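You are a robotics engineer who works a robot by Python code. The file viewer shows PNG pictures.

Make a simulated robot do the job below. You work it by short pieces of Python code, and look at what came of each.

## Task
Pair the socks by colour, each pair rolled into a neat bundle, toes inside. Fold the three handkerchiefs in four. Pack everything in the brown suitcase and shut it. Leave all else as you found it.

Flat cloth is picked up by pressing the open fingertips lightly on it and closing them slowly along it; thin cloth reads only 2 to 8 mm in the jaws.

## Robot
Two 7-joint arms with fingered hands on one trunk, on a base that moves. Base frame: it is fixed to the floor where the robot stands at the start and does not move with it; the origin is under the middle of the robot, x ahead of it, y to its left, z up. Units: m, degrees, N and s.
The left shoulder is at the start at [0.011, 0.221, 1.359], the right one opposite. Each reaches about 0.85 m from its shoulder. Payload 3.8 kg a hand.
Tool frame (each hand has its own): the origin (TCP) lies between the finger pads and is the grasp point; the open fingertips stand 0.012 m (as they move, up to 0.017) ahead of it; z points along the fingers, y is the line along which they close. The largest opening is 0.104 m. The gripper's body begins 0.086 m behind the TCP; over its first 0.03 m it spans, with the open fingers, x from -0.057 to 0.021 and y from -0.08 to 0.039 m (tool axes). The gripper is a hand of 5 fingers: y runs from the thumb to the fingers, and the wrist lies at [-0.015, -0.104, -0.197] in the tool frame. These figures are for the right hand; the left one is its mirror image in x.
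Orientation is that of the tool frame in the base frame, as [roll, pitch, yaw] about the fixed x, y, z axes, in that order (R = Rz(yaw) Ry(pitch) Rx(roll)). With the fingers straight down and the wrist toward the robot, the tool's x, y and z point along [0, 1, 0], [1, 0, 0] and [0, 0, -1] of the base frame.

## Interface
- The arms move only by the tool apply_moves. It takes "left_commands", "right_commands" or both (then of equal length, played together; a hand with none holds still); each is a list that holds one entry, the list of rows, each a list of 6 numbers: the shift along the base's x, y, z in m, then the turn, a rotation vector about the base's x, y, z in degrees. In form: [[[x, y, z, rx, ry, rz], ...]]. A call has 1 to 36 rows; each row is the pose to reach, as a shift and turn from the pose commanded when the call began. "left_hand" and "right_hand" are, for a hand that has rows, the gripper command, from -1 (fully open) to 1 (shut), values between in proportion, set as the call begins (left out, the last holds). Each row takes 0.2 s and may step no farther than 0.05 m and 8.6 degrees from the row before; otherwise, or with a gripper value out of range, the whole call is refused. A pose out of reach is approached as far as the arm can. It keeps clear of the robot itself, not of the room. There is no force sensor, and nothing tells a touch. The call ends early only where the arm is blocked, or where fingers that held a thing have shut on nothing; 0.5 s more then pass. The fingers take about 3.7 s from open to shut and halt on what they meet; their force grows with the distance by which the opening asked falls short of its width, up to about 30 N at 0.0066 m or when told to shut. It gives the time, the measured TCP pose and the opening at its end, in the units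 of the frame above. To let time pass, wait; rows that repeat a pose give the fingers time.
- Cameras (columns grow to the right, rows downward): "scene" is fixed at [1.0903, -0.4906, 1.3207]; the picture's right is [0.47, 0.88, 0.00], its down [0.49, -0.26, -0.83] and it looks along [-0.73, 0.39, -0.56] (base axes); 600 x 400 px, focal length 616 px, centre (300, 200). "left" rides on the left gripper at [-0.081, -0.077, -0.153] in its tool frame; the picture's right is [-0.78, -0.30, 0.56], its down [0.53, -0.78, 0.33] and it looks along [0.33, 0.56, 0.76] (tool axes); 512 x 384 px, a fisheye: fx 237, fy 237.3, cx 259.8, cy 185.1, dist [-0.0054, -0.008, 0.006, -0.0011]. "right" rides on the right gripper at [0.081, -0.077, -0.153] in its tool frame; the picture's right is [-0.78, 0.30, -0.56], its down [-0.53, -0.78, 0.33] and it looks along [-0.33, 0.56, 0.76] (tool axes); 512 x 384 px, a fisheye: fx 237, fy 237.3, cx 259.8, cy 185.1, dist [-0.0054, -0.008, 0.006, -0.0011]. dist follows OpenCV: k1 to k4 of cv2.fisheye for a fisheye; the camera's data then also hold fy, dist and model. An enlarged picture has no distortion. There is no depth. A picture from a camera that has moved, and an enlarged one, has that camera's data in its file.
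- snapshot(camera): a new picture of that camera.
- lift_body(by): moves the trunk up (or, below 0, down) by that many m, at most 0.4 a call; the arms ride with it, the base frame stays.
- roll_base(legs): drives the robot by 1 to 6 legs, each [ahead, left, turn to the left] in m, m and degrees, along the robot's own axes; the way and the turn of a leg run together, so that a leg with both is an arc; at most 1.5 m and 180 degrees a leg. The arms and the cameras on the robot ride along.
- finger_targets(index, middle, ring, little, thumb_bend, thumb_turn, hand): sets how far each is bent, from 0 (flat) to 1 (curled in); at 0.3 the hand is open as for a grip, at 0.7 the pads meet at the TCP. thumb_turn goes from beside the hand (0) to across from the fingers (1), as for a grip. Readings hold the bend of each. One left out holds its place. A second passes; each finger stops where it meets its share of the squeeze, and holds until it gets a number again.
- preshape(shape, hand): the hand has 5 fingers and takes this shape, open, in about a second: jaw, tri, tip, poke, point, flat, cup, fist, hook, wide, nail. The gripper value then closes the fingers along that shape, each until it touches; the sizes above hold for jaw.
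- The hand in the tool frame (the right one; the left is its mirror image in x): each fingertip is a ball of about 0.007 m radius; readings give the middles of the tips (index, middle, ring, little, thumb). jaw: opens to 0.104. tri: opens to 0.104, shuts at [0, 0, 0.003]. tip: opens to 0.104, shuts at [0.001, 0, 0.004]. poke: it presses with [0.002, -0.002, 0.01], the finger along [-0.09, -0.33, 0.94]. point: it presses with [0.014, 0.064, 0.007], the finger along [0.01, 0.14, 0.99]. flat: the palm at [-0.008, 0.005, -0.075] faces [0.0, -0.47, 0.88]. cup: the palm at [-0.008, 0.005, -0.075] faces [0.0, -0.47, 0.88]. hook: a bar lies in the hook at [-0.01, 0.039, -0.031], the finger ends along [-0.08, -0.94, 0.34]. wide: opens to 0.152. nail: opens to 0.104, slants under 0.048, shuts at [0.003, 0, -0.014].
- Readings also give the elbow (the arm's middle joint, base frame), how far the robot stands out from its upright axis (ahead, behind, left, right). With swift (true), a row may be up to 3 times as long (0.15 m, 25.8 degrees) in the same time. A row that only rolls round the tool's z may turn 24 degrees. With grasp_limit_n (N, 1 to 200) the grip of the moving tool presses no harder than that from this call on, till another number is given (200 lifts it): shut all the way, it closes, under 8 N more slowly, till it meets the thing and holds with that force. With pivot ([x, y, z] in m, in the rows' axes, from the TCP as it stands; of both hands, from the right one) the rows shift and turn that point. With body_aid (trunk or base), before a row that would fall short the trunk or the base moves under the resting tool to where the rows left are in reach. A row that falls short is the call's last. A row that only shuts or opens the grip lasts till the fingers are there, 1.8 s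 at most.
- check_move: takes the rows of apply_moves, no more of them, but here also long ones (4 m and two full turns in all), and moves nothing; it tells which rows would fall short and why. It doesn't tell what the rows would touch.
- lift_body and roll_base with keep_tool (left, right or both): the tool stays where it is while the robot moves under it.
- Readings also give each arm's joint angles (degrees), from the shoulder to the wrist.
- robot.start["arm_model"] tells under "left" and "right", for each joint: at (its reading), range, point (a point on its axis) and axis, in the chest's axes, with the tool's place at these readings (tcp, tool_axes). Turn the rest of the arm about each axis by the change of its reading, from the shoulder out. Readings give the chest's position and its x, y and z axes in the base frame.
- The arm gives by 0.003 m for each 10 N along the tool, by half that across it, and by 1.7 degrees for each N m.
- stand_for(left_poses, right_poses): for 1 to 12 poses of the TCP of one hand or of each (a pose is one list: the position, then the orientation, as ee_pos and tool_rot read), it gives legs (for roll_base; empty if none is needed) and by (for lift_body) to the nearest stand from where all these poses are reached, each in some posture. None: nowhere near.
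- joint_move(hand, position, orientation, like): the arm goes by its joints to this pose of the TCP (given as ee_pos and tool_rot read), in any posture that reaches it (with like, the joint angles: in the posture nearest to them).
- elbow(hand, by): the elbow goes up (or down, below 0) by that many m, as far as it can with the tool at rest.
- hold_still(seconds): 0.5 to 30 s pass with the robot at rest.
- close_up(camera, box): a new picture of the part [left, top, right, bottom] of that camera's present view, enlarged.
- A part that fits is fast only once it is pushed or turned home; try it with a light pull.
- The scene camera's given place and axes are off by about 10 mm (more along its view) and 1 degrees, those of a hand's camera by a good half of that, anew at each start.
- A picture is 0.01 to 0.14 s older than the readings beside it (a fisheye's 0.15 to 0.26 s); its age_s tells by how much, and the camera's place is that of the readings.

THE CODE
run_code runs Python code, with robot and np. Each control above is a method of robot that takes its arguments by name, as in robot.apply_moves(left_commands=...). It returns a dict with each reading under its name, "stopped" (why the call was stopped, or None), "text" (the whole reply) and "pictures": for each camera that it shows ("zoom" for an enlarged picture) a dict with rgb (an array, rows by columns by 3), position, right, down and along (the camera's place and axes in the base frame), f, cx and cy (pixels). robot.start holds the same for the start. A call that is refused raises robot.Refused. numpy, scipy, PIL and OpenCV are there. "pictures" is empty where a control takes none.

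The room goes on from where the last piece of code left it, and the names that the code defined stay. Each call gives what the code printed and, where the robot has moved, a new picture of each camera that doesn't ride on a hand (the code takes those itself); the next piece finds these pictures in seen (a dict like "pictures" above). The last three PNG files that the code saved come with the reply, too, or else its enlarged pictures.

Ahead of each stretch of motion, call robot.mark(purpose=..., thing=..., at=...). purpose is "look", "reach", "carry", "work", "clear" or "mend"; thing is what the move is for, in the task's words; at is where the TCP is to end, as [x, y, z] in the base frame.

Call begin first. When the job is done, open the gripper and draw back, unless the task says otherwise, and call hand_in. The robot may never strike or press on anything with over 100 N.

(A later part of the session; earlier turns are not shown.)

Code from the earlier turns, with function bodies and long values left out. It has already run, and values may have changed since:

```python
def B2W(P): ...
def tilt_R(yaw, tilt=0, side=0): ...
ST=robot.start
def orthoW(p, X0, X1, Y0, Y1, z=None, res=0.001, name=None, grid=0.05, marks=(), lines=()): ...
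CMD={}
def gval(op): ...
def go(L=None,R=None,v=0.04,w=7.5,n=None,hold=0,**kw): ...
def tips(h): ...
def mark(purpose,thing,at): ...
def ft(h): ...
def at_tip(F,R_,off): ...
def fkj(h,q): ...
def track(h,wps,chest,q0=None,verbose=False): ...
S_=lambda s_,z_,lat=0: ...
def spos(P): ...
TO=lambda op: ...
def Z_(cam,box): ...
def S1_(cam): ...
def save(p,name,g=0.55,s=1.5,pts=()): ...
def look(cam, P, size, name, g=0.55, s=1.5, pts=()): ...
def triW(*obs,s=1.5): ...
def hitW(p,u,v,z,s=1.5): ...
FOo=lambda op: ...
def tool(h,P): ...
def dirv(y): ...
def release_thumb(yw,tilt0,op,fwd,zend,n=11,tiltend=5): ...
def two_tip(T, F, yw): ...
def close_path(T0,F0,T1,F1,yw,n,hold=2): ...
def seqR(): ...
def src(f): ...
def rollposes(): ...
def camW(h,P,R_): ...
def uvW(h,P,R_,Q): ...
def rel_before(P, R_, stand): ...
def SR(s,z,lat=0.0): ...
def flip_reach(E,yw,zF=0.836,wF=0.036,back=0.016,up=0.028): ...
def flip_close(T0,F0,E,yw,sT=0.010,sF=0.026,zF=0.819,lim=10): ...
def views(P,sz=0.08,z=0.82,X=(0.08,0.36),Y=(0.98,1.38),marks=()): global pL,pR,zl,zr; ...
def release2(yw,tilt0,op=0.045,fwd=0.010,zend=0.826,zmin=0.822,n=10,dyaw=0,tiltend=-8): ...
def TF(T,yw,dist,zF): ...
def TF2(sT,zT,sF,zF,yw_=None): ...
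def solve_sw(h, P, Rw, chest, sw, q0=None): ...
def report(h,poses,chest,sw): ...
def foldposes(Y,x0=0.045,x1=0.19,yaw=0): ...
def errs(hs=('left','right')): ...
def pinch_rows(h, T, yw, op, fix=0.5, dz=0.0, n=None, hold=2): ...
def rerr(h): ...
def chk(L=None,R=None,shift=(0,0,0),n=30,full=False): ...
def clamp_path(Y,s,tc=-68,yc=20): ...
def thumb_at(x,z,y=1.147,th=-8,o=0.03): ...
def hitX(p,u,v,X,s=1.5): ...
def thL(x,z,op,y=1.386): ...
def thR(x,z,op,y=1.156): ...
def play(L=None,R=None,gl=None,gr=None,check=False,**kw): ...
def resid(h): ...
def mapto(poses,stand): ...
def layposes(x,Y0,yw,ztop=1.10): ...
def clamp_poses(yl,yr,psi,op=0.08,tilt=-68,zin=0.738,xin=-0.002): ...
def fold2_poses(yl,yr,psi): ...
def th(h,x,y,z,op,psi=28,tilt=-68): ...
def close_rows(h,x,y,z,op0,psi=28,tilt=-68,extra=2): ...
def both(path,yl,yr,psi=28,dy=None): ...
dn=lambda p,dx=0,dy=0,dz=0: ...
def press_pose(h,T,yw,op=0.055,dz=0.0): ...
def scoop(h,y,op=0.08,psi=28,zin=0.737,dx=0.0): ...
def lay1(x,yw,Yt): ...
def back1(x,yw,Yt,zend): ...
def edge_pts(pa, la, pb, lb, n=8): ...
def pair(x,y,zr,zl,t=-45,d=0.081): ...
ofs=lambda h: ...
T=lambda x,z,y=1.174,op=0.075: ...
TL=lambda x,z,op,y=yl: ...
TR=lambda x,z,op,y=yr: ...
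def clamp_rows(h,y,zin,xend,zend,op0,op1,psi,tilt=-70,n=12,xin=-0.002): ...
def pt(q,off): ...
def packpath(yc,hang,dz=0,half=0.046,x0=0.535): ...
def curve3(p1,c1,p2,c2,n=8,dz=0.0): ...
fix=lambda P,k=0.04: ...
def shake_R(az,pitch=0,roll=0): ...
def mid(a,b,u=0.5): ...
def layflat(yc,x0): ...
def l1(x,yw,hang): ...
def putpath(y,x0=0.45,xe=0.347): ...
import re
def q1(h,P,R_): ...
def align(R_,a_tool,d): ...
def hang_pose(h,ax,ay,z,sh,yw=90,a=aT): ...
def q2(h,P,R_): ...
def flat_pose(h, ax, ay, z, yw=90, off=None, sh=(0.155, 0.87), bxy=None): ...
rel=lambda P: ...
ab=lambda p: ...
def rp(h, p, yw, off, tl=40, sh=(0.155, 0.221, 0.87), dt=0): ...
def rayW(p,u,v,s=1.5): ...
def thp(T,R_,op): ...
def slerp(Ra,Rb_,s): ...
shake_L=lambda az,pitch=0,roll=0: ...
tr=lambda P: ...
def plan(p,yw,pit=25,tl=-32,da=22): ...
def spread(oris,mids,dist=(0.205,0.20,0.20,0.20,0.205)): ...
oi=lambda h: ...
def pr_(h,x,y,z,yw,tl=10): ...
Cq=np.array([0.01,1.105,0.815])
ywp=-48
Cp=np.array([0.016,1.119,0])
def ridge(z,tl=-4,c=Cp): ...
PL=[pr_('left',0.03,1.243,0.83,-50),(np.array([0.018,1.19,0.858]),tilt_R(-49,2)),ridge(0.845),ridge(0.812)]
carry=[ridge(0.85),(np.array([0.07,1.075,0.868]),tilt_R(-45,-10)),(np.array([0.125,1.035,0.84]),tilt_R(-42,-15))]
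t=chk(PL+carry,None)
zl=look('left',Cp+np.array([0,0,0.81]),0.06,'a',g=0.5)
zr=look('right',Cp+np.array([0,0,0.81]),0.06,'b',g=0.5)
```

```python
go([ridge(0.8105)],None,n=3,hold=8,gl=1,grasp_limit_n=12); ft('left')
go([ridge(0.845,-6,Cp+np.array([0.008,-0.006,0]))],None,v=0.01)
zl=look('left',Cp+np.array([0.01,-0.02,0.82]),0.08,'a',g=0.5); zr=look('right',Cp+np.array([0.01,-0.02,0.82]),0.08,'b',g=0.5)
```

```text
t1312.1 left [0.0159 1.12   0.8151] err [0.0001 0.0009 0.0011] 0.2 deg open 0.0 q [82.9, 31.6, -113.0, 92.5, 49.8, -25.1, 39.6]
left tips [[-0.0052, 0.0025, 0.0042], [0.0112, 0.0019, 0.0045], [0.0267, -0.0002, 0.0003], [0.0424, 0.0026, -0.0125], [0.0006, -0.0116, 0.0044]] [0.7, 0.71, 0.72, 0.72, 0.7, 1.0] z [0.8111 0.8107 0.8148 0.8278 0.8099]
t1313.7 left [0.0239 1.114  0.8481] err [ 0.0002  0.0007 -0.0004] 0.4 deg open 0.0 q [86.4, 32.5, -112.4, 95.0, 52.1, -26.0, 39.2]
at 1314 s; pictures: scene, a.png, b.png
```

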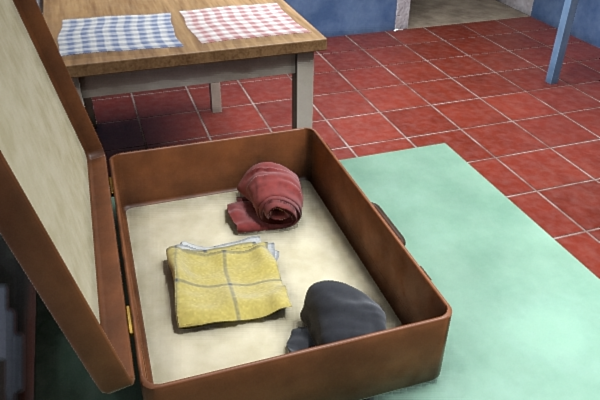

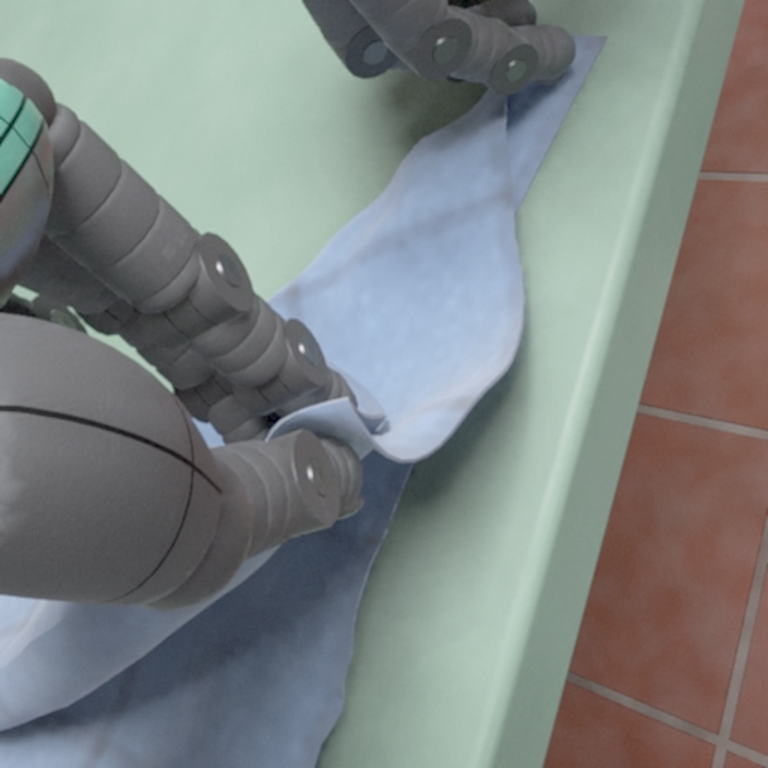

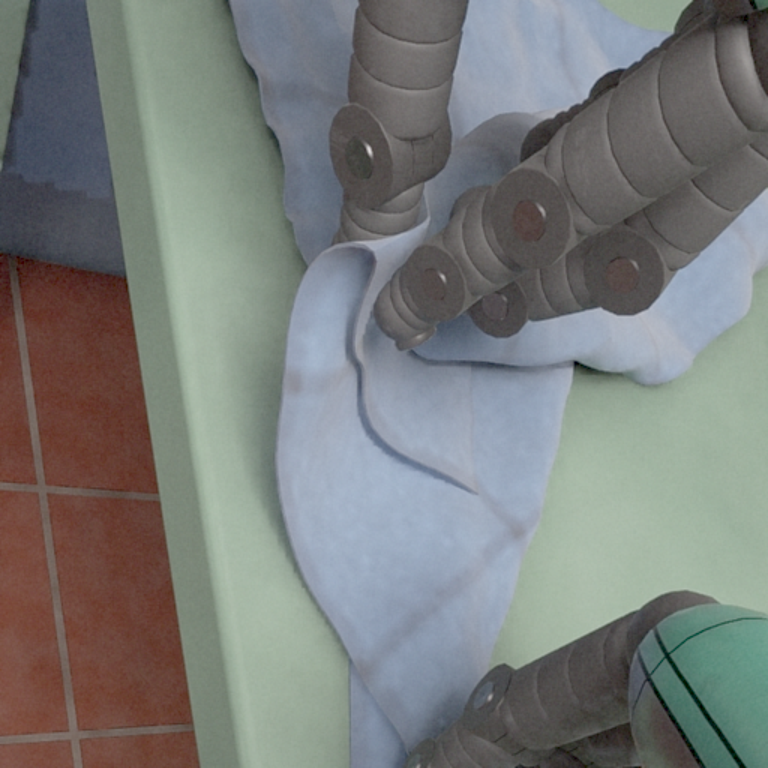

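```python
carry=[(np.array([0.055,1.095,0.872]),tilt_R(-46,-8)),(np.array([0.105,1.06,0.868]),tilt_R(-44,-12)),(np.array([0.142,1.028,0.835]),tilt_R(-42,-15))]
t=chk(carry,None); print(t)
if t.startswith('every'): go(carry,None,v=0.012)
zl=look('left',np.array([0.10,1.06,0.81]),0.12,'a',g=0.5); orthoW(S1_('right'),-0.07,0.33,0.93,1.33,z=0.803,res=0.0005,name='c')
```

```text
every row is in reach
t1317.2 left [0.1422 1.0282 0.8347] err [ 0.0002  0.0002 -0.0003] 0.2 deg open 0.0 q [79.4, 7.7, -110.1, 55.8, 60.3, -14.2, 34.2]
at 1317 s; pictures: scene, a.png, c.png
```

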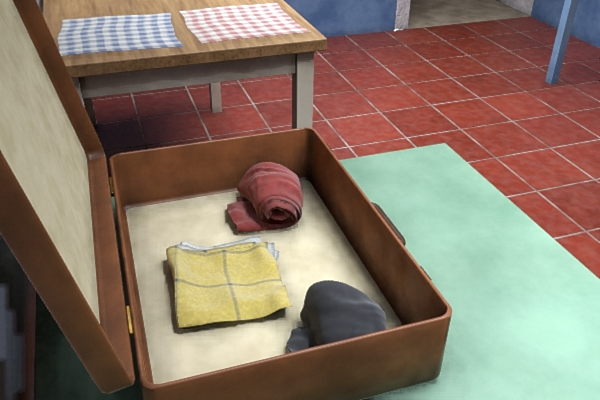

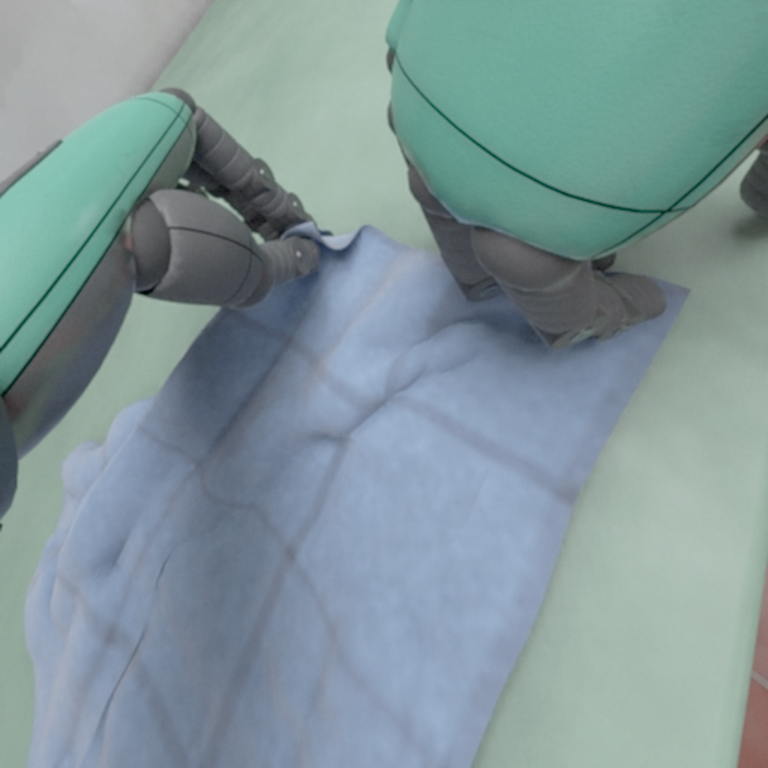

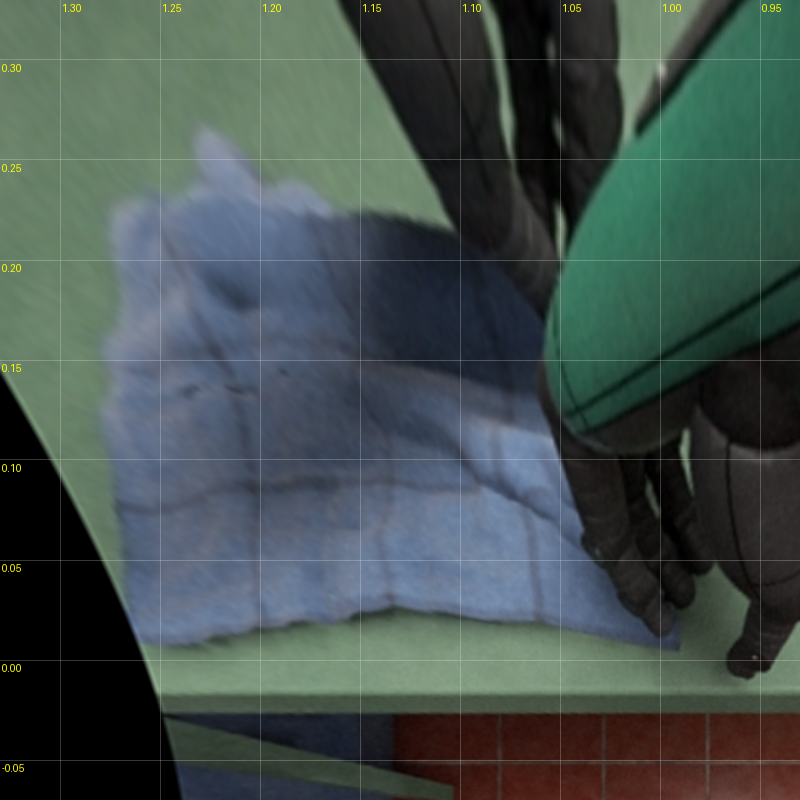

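```python
p,R_=CMD['left']
go([(p+np.array([0.002,-0.003,0.004]),R_)],None,n=5,gl=gval(0.03))
OL=np.array([-0.0062,0.0221,0.0039]); OR=np.array([0.0069,0.0212,0.0036])
pl_=lambda x,y,z,yw,tl=10: at_tip([x,y,z],tilt_R(yw,tl),OL); prr=lambda x,y,z,yw,tl=10: at_tip([x,y,z],tilt_R(yw,tl),OR)
PL=[(p+np.array([0,0.005,0.04]),R_),pl_(0.10,1.16,0.87,-28,0),pl_(0.072,1.228,0.835,-15),pl_(0.072,1.228,0.815,-15)]
PR=[prr(0.016,1.0,0.8022,52),prr(0.022,1.0,0.825,48),prr(0.062,1.028,0.835,22),prr(0.068,1.034,0.812,18)]
t=chk(PL,PR); print(t)
if t.startswith('every'): go(PL,PR,v=0.018,w=6)
orthoW(S1_('left'),-0.07,0.33,0.93,1.33,z=0.803,res=0.0005,name='a',marks=list(tips('left')[:3])+list(tips('right')[:3])); orthoW(S1_('right'),-0.07,0.33,0.93,1.33,z=0.803,res=0.0005,name='c')
```

```text
t1319.3 left [0.1439 1.0258 0.8386] err [-0.0001  0.0008 -0.0004] 0.3 deg open 0.0299 q [79.9, 7.2, -110.3, 55.4, 61.5, -14.3, 33.6]
every row is in reach
t1323.4 left [0.0539 1.2398 0.8223] err [ 0.0007  0.0003 -0.0004] 0.2 deg open 0.0299 q [87.9, 36.6, -113.4, 88.5, 61.4, -44.0, 53.7]
t1323.4 right [0.0501 1.0218 0.8192] err [-0.0007  0.0006 -0.    ] 0.2 deg open 0.0296 q [72.9, 35.9, -93.6, 87.5, 53.3, -53.1, 45.3]
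at 1323 s; pictures: scene, a.png, c.png
```

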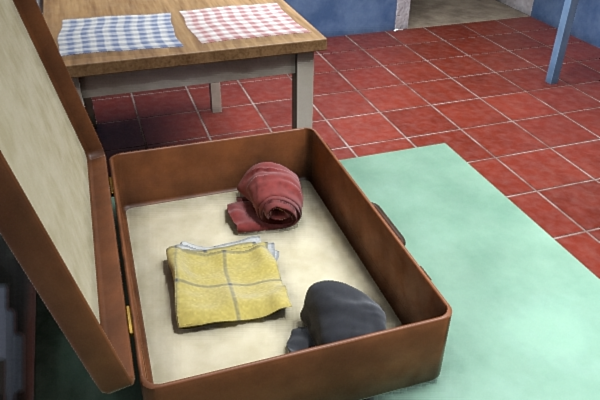

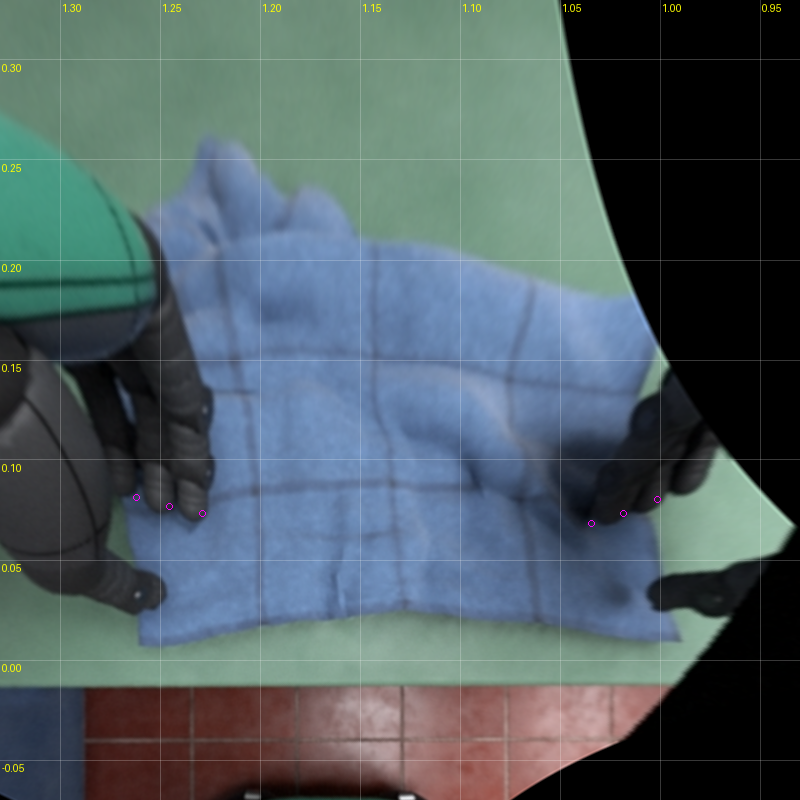

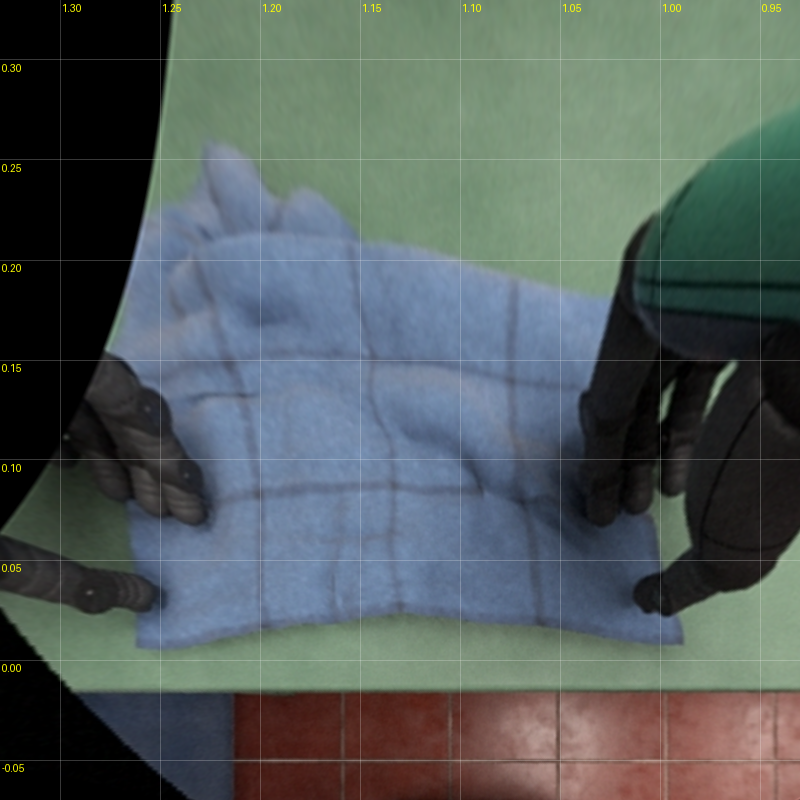

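```python
go([pl_(0.072,1.228,0.8075,-15)],[prr(0.069,1.034,0.8028,18)],v=0.005)
go([pl_(0.008,1.232,0.8075,-17)],[prr(0.004,1.030,0.8028,21)],v=0.009)
pl=S1_('left'); pr=S1_('right')
orthoW(pl,-0.12,0.28,0.93,1.33,z=0.803,res=0.0005,name='a')
zl=look('left',np.array([-0.03,1.13,0.79]),0.16,'b'); zr=look('right',np.array([-0.03,1.13,0.79]),0.16,'c')
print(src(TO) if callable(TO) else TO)
```

```text
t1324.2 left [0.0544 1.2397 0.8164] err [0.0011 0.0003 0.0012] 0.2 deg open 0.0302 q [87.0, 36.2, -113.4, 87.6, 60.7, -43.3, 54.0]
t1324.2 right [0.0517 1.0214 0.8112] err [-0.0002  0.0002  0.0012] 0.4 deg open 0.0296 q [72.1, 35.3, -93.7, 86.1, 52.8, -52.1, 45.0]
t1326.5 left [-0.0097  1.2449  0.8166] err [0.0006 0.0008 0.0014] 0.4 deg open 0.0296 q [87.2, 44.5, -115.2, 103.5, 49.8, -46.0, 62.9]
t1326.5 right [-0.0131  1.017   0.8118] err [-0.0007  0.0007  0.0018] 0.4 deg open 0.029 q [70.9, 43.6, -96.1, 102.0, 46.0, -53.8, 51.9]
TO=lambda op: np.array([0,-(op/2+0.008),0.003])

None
at 1327 s; pictures: scene, a.png, b.png, c.png
```

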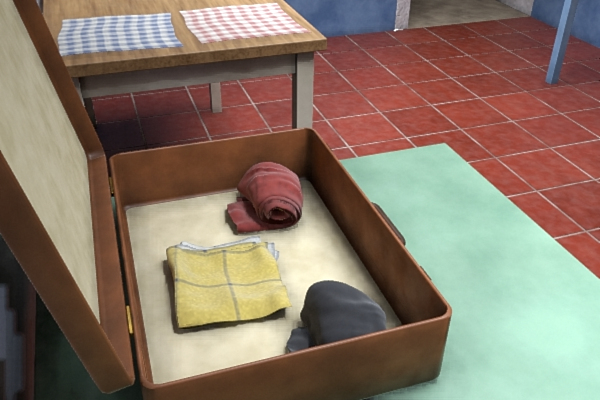

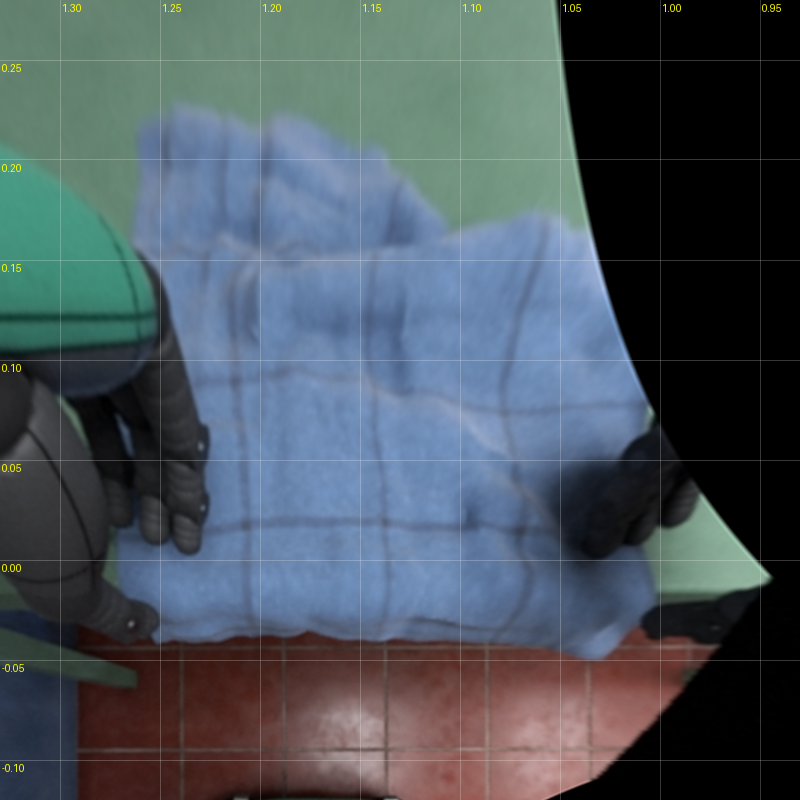

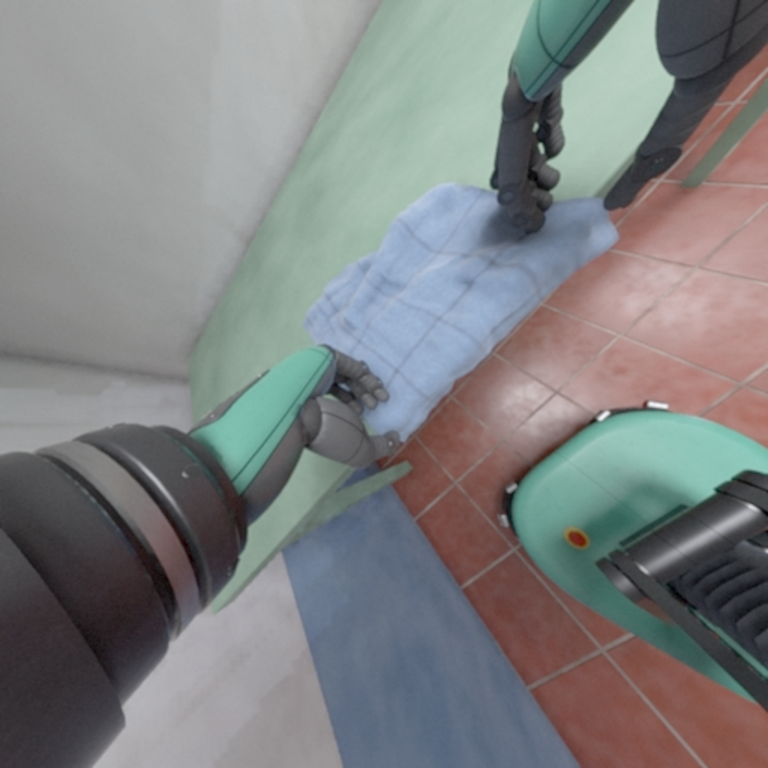

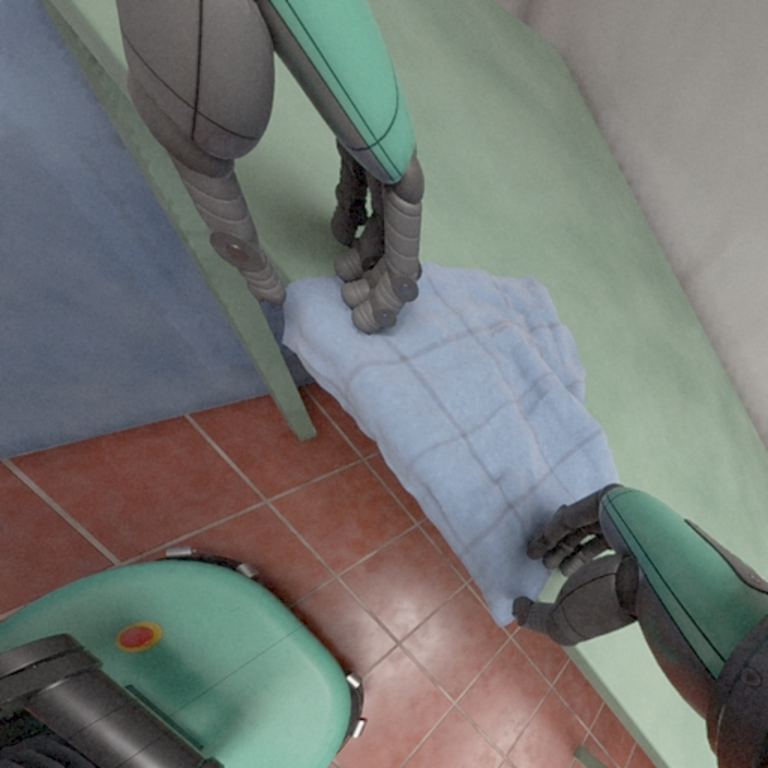

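```python
import linecache
keys=[k for k in linecache.cache if 'clamp_rows' in ''.join(linecache.cache[k][2]) or 'l1(' in ''.join(linecache.cache[k][2])] if True else []
allk=[k for k,v in linecache.cache.items() if len(v)==4 and not k.endswith('.py')]
print(len(allk),allk[:3],allk[-3:])
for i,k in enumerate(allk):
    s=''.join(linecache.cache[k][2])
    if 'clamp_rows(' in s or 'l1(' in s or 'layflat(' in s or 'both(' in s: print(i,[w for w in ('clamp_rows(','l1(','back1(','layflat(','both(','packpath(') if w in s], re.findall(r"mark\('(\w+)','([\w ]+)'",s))
```

```text
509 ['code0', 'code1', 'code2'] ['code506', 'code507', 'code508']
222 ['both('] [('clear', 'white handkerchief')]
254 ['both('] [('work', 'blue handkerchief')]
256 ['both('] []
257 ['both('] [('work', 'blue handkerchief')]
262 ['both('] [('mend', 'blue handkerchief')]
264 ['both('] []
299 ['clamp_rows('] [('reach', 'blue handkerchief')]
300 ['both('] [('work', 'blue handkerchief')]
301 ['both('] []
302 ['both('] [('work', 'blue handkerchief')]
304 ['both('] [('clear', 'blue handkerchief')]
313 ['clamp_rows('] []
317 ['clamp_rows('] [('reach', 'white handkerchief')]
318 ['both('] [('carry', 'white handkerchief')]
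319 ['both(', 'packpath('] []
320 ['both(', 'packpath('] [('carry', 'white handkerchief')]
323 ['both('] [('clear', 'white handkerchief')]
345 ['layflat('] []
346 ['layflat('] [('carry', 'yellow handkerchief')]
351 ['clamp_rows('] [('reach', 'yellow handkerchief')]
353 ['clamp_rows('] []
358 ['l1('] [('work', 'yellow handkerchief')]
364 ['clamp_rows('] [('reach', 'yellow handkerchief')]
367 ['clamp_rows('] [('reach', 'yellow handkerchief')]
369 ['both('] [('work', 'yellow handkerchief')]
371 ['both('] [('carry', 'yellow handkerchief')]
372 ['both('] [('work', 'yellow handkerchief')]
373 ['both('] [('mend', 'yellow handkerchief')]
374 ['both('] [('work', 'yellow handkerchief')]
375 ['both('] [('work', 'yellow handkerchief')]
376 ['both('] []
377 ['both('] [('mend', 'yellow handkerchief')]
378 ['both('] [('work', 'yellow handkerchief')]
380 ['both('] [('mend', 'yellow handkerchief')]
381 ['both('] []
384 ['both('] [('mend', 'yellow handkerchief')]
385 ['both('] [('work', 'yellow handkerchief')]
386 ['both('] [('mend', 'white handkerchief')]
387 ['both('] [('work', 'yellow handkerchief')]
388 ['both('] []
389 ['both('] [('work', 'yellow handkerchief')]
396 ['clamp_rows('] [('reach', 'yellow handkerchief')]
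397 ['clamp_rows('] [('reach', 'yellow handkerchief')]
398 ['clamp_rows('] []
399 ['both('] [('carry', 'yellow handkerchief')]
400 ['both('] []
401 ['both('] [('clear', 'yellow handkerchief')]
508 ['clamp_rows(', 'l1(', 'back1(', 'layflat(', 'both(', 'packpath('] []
at 1327 s; pictures: none, as the robot has not moved
```

```python
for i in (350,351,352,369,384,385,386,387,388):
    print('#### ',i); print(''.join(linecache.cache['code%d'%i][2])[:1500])
zl=look('left',np.array([-0.025,1.02,0.785]),0.06,'a'); zr=look('right',np.array([-0.025,1.24,0.785]),0.06,'b'); zc=look('right',np.array([-0.025,1.02,0.785]),0.06,'c')
```

```text
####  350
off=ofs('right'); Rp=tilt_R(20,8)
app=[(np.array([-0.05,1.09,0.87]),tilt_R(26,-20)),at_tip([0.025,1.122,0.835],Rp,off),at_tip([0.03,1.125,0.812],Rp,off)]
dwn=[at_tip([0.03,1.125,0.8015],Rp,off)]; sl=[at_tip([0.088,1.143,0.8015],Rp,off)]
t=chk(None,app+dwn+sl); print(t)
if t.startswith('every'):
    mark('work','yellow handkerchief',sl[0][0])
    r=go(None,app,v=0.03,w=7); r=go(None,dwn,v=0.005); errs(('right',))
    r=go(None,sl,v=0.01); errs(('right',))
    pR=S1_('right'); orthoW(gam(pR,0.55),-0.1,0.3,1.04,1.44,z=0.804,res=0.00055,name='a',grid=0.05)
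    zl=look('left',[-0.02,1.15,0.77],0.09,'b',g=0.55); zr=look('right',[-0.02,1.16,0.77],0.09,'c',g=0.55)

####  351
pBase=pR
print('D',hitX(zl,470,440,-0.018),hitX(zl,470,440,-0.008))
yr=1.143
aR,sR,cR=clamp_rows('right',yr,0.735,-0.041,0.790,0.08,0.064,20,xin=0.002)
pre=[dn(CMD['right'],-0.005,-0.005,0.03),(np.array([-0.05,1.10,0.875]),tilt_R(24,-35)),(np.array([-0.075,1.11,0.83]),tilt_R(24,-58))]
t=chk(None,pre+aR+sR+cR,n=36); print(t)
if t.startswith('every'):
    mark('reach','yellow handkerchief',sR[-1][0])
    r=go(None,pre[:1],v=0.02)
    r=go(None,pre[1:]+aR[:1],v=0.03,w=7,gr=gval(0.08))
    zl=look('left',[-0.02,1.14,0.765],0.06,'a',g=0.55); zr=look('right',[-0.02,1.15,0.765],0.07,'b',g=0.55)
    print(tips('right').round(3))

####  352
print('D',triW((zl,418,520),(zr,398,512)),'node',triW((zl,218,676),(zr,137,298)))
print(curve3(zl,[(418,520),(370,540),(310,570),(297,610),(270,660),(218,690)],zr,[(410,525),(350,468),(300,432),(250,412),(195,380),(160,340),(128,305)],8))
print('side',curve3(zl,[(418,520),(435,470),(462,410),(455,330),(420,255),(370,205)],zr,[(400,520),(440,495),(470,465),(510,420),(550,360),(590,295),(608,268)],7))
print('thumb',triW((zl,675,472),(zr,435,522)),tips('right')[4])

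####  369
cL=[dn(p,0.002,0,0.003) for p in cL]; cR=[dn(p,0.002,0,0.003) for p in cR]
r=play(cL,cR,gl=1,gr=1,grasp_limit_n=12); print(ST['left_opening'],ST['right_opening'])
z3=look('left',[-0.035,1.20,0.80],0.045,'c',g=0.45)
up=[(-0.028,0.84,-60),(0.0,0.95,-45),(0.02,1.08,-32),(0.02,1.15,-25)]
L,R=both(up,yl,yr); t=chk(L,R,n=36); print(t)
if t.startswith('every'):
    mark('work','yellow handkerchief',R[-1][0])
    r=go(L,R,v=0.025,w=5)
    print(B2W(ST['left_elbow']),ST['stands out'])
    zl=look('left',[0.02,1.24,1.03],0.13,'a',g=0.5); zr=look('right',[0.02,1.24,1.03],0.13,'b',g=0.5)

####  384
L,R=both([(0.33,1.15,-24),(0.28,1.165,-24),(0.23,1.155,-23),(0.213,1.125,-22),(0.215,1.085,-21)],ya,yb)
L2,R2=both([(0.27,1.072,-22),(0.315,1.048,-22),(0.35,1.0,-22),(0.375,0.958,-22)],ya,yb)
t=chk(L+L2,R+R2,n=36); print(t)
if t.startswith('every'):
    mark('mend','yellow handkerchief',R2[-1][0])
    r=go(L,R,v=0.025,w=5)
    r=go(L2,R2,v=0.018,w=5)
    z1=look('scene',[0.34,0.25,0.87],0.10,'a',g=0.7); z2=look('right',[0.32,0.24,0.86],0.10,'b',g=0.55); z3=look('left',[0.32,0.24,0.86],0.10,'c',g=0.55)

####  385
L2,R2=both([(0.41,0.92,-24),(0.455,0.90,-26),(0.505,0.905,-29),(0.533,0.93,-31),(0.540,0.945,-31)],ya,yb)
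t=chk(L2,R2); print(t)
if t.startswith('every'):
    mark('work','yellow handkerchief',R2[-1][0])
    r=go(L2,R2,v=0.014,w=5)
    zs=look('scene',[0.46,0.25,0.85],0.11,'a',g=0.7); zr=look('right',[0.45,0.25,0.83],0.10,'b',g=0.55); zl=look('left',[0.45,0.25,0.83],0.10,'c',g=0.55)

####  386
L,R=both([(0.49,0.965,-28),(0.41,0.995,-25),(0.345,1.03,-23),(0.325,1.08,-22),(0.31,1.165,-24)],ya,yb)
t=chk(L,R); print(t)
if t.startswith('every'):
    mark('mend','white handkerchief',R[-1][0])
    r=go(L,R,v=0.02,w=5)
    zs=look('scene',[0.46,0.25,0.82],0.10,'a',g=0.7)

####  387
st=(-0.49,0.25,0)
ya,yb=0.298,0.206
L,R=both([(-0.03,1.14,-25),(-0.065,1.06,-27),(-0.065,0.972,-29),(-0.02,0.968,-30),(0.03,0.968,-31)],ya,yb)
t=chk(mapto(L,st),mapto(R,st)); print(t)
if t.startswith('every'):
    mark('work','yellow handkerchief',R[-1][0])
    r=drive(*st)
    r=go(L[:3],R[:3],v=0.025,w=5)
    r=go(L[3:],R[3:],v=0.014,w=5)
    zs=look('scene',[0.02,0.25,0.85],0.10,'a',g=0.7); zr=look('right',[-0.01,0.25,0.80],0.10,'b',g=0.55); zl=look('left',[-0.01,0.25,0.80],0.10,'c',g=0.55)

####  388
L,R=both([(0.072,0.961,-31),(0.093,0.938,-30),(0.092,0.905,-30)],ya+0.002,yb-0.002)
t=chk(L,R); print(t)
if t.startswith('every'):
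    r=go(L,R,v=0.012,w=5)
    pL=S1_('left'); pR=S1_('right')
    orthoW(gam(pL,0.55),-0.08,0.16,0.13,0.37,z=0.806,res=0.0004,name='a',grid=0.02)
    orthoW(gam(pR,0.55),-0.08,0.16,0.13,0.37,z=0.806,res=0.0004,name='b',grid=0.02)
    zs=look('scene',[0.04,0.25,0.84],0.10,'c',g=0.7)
at 1327 s; pictures: a.png, b.png, c.png
```

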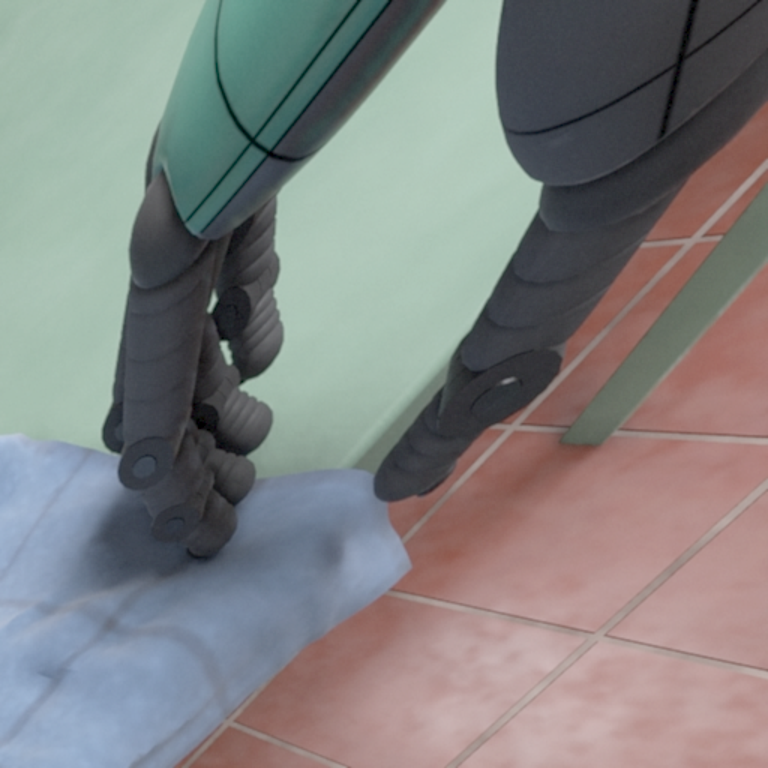

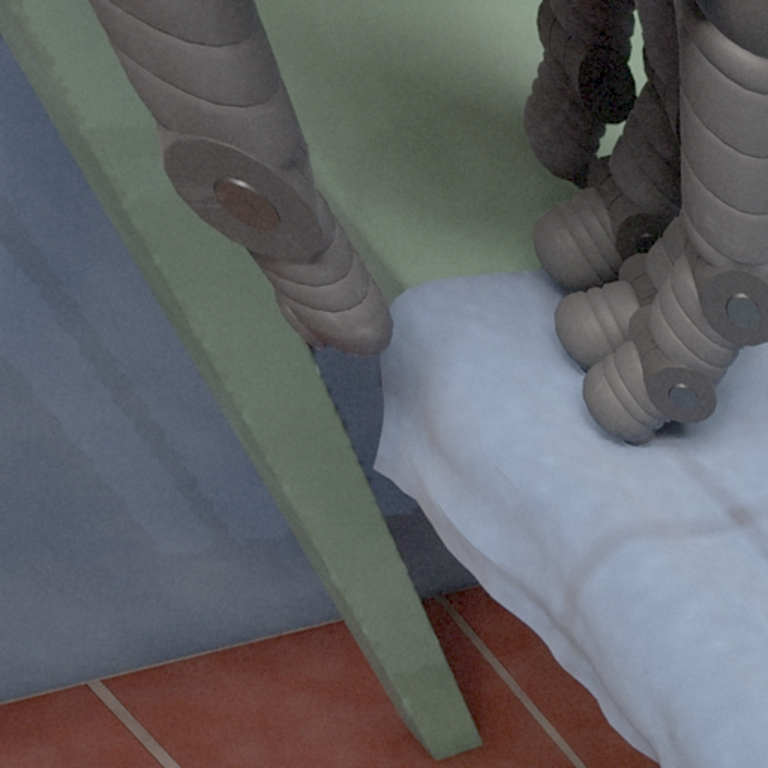

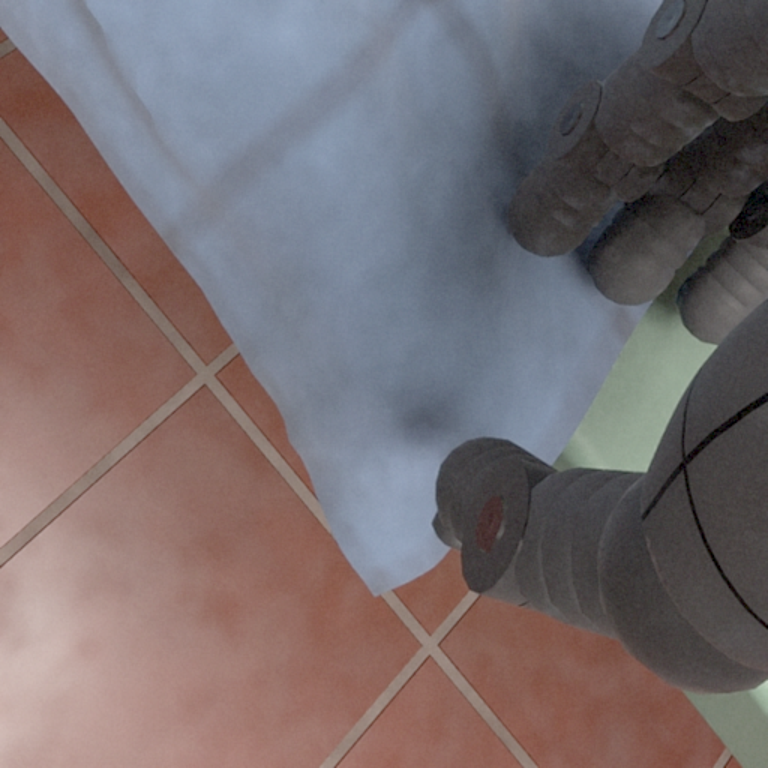

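```python
print(triW((zl,411,567),(zc,380,596)),[hitX(zr,374,467,x) for x in (-0.03,-0.04)])
yl,yr=1.240,1.024
aL,sL,cL=clamp_rows('left',yl,0.734,-0.037,0.790,0.085,0.064,17,xin=0.002); aR,sR,cR=clamp_rows('right',yr,0.734,-0.037,0.790,0.085,0.064,18,xin=0.002)
preL=[dn(CMD['left'],-0.003,0.003,0.03),(np.array([-0.055,yl+0.03,0.875]),tilt_R(-20,-30)),(np.array([-0.085,yl+0.025,0.83]),tilt_R(-19,-58))]
preR=[dn(CMD['right'],-0.003,-0.003,0.03),(np.array([-0.055,yr-0.03,0.875]),tilt_R(22,-30)),(np.array([-0.085,yr-0.025,0.83]),tilt_R(20,-58))]
t=chk(preL+aL+sL+cL,preR+aR+sR+cR,n=36); print(t)
if t.startswith('every'):
    mark('reach','blue handkerchief',sR[-1][0])
    go(preL[:1],preR[:1],v=0.02)
    go(preL[1:]+aL[:1],preR[1:]+aR[:1],v=0.03,w=7,gl=gval(0.085),gr=gval(0.085))
    zl=look('left',np.array([-0.025,1.13,0.775]),0.15,'a'); zr=look('right',np.array([-0.025,1.13,0.775]),0.15,'b')
```

```text
(array([-0.0432,  0.9844,  0.757 ]), array([0.0005, 0.0005])) [array([-0.03  ,  1.2861,  0.7364]), array([-0.04  ,  1.2514,  0.7767])]
every row is in reach
t1328.1 left [-0.0129  1.2476  0.8454] err [0.0005 0.0005 0.0002] 0.2 deg open 0.0296 q [90.1, 47.2, -113.9, 107.4, 52.8, -49.0, 60.8]
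t1328.1 right [-0.0161  1.0134  0.8405] err [-0.0006  0.0001  0.0005] 0.3 deg open 0.0293 q [73.1, 45.9, -94.5, 106.0, 48.6, -57.1, 51.0]
t1331.8 left [-0.0501  1.2423  0.7924] err [ 0.0001  0.0001 -0.0001] 0.2 deg open 0.0864 q [40.9, 40.8, -110.5, 83.9, -87.1, -85.4, 145.4]
t1331.8 right [-0.05    1.0213  0.7924] err [ 0.0003 -0.0004 -0.0001] 0.2 deg open 0.0876 q [28.2, 39.6, -91.9, 83.3, -98.1, -75.2, 143.9]
at 1332 s; pictures: scene, a.png, b.png
```

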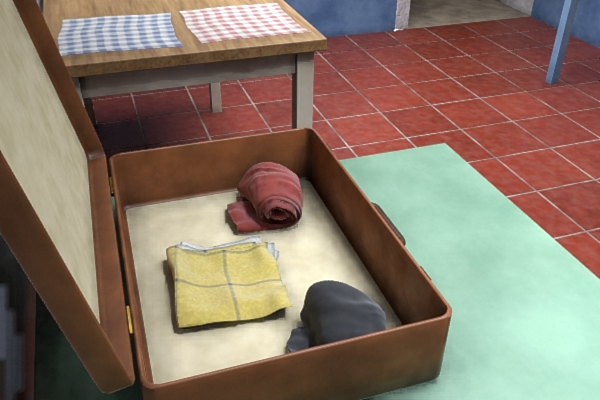

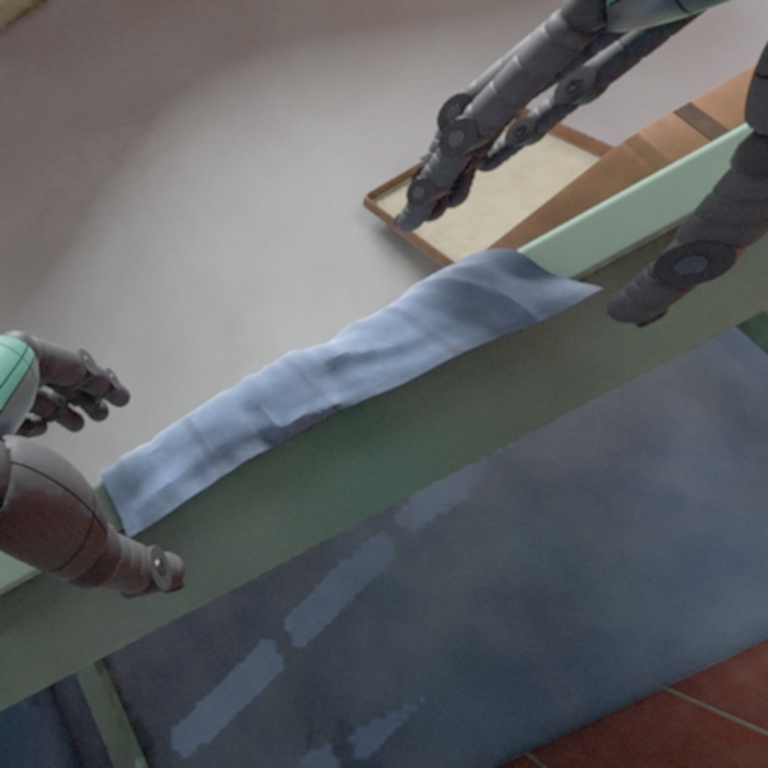

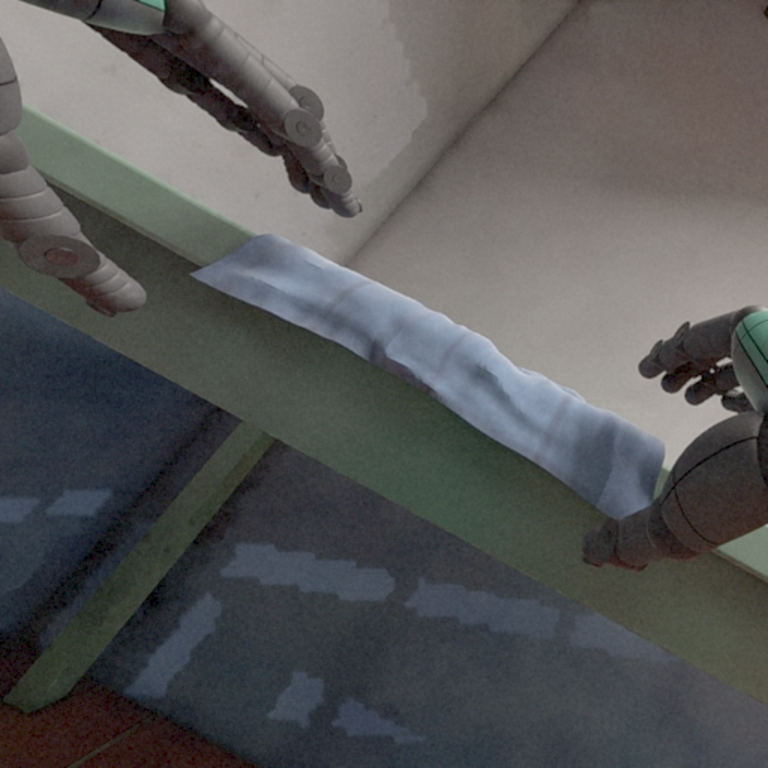

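```python
cl=triW((zl,130,537),(zr,191,273)); print(cl, triW((zl,398,300),(zr,520,370)))
yl=float(cl[0][1])-0.029; yr=1.017; print(yl)
aL,sL,cL=clamp_rows('left',yl,0.734,-0.034,0.790,0.085,0.064,17,xin=0.002); aR,sR,cR=clamp_rows('right',yr,0.732,-0.040,0.788,0.085,0.064,18,xin=0.002)
t=chk(aL[1:]+sL+cL,aR[1:]+sR+cR,n=36); print(t)
if t.startswith('every') and 1.225<yl<1.25:
    go(aL[1:],aR[1:],v=0.02,w=5)
    if max(resid('left')[0],resid('right')[0])<0.004: play(sL,sR,gl=gval(0.064),gr=gval(0.064))
    zl=look('left',[-0.04,yr,0.795],0.055,'a',g=0.5); zr=look('right',[-0.04,yl,0.795],0.055,'b',g=0.5)
```

```text
(array([-0.0313,  1.2653,  0.7605]), array([0.0015, 0.0015])) (array([-0.0577,  1.0888,  0.7983]), array([0.0002, 0.0002]))
1.2363000000000002
every row is in reach
t1333.4 left [0.0165 1.2328 0.7826] err [0.0007 0.0007 0.0001] 0.2 deg open 0.0864 q [43.9, 33.2, -108.5, 70.6, -84.1, -80.1, 152.0]
t1333.4 right [0.0159 1.0211 0.7803] err [ 0.0002 -0.0004 -0.0002] 0.3 deg open 0.0876 q [32.9, 32.4, -90.2, 69.2, -97.7, -71.0, 151.9]
t1336.3 left [-0.0229  1.2333  0.8282] err [ 0.0007  0.0002 -0.0004] 0.2 deg open 0.0658 q [44.7, 43.2, -108.3, 89.8, -85.0, -80.7, 142.4]
t1336.3 right [-0.0293  1.0195  0.8265] err [ 0.0004 -0.0008 -0.0001] 0.3 deg open 0.0618 q [31.5, 43.1, -91.0, 89.7, -95.1, -71.7, 141.4]
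at 1336 s; pictures: scene, a.png, b.png
```

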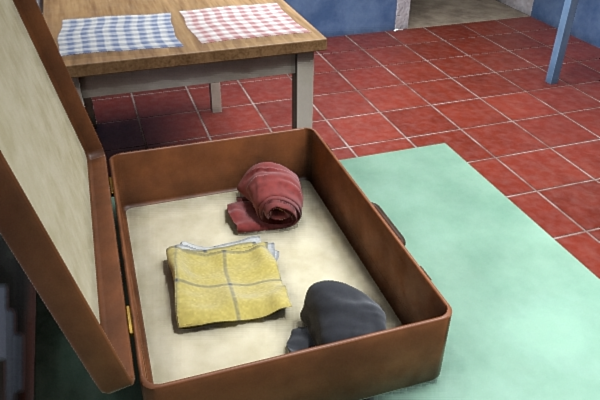

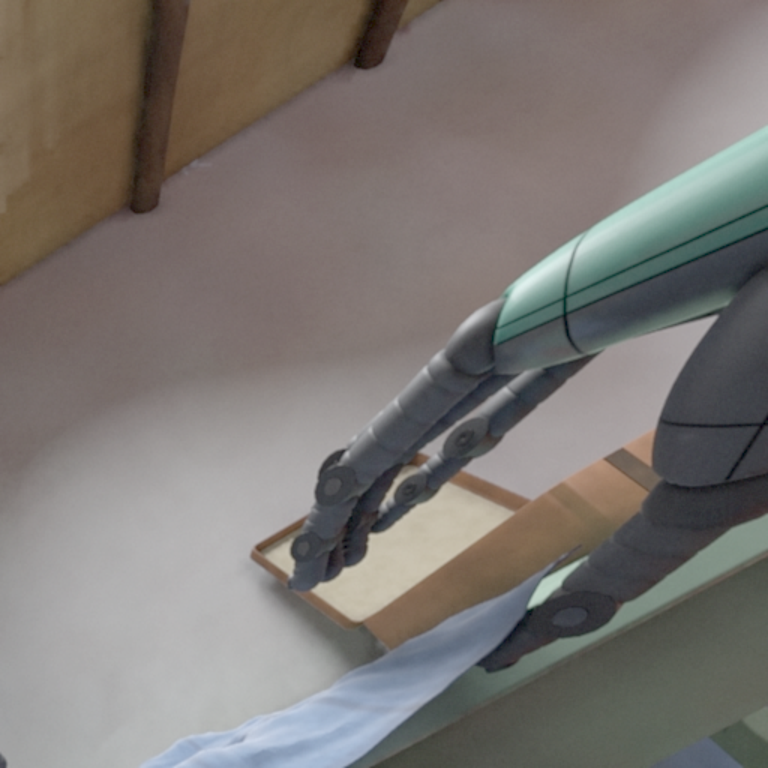

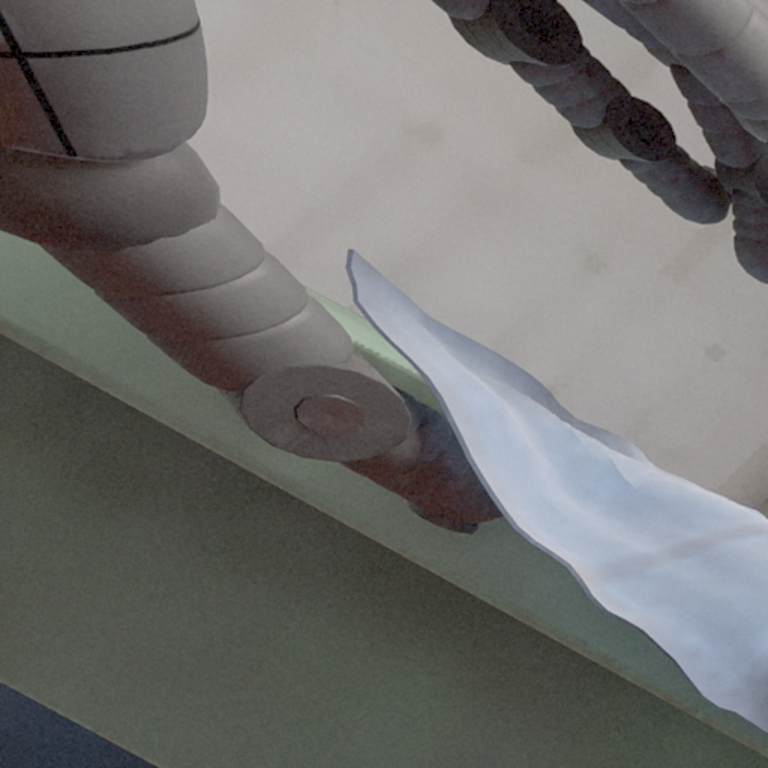

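```python
play(cL,cR,gl=1,gr=1,grasp_limit_n=12); print(ST['left_bend'],ST['right_bend'])
z1=look('left',[-0.035,yr,0.80],0.05,'c',g=0.5)
yL=CMD['left'][0][1]; yR=CMD['right'][0][1]; print(yL,yR)
L=[(np.array([-0.028,yL,0.845]),tilt_R(-17,-58)),(np.array([0.01,yL,0.95]),tilt_R(-16,-42)),(np.array([0.045,yL,1.06]),tilt_R(-15,-28)),(np.array([0.05,yL,1.11]),tilt_R(-13,-22))]
R=[(np.array([-0.033,yR,0.845]),tilt_R(18,-58)),(np.array([0.01,yR,0.95]),tilt_R(16,-42)),(np.array([0.045,yR,1.06]),tilt_R(15,-28)),(np.array([0.05,yR,1.11]),tilt_R(14,-22))]
t=chk(L,R,n=30); print(t)
if t.startswith('every'):
    mark('work','blue handkerchief',R[-1][0])
    r=go(L,R,v=0.022,w=5)
    print(ST['stands out'])
    zl=look('left',[0.05,1.127,1.0],0.19,'a',g=0.55); zr=look('right',[0.05,1.127,1.0],0.19,'b',g=0.55)
```

```text
t1339.6 left [-0.0336  1.2364  0.7983] err [ 0.0005  0.0001 -0.0002] 0.3 deg open 0.0 q [42.6, 39.8, -110.3, 83.3, -85.7, -83.8, 145.5]
t1339.6 right [-0.04    1.017   0.7963] err [ 0.0001 -0.     -0.0002] 0.2 deg open 0.0 q [29.5, 40.0, -92.0, 83.0, -97.4, -74.5, 144.8]
[0.71, 0.71, 0.72, 0.72, 0.7, 1.0] [0.7, 0.71, 0.72, 0.44, 0.7, 1.0]
1.2363242425015346 1.0169743773257147
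every row is in reach
t1343.9 left [0.0504 1.2368 1.1099] err [ 0.0004  0.0005 -0.0001] 0.4 deg open 0.0 q [100.6, 59.3, -92.5, 124.5, 42.1, -58.8, 67.3]
t1343.9 right [0.0503 1.0168 1.1099] err [ 0.0003 -0.0002 -0.0001] 0.3 deg open 0.0 q [80.0, 54.5, -70.4, 123.4, 39.3, -66.0, 59.1]
[0.59, 0.35, 0.52, 0.51]
at 1344 s; pictures: scene, c.png, a.png, b.png
```

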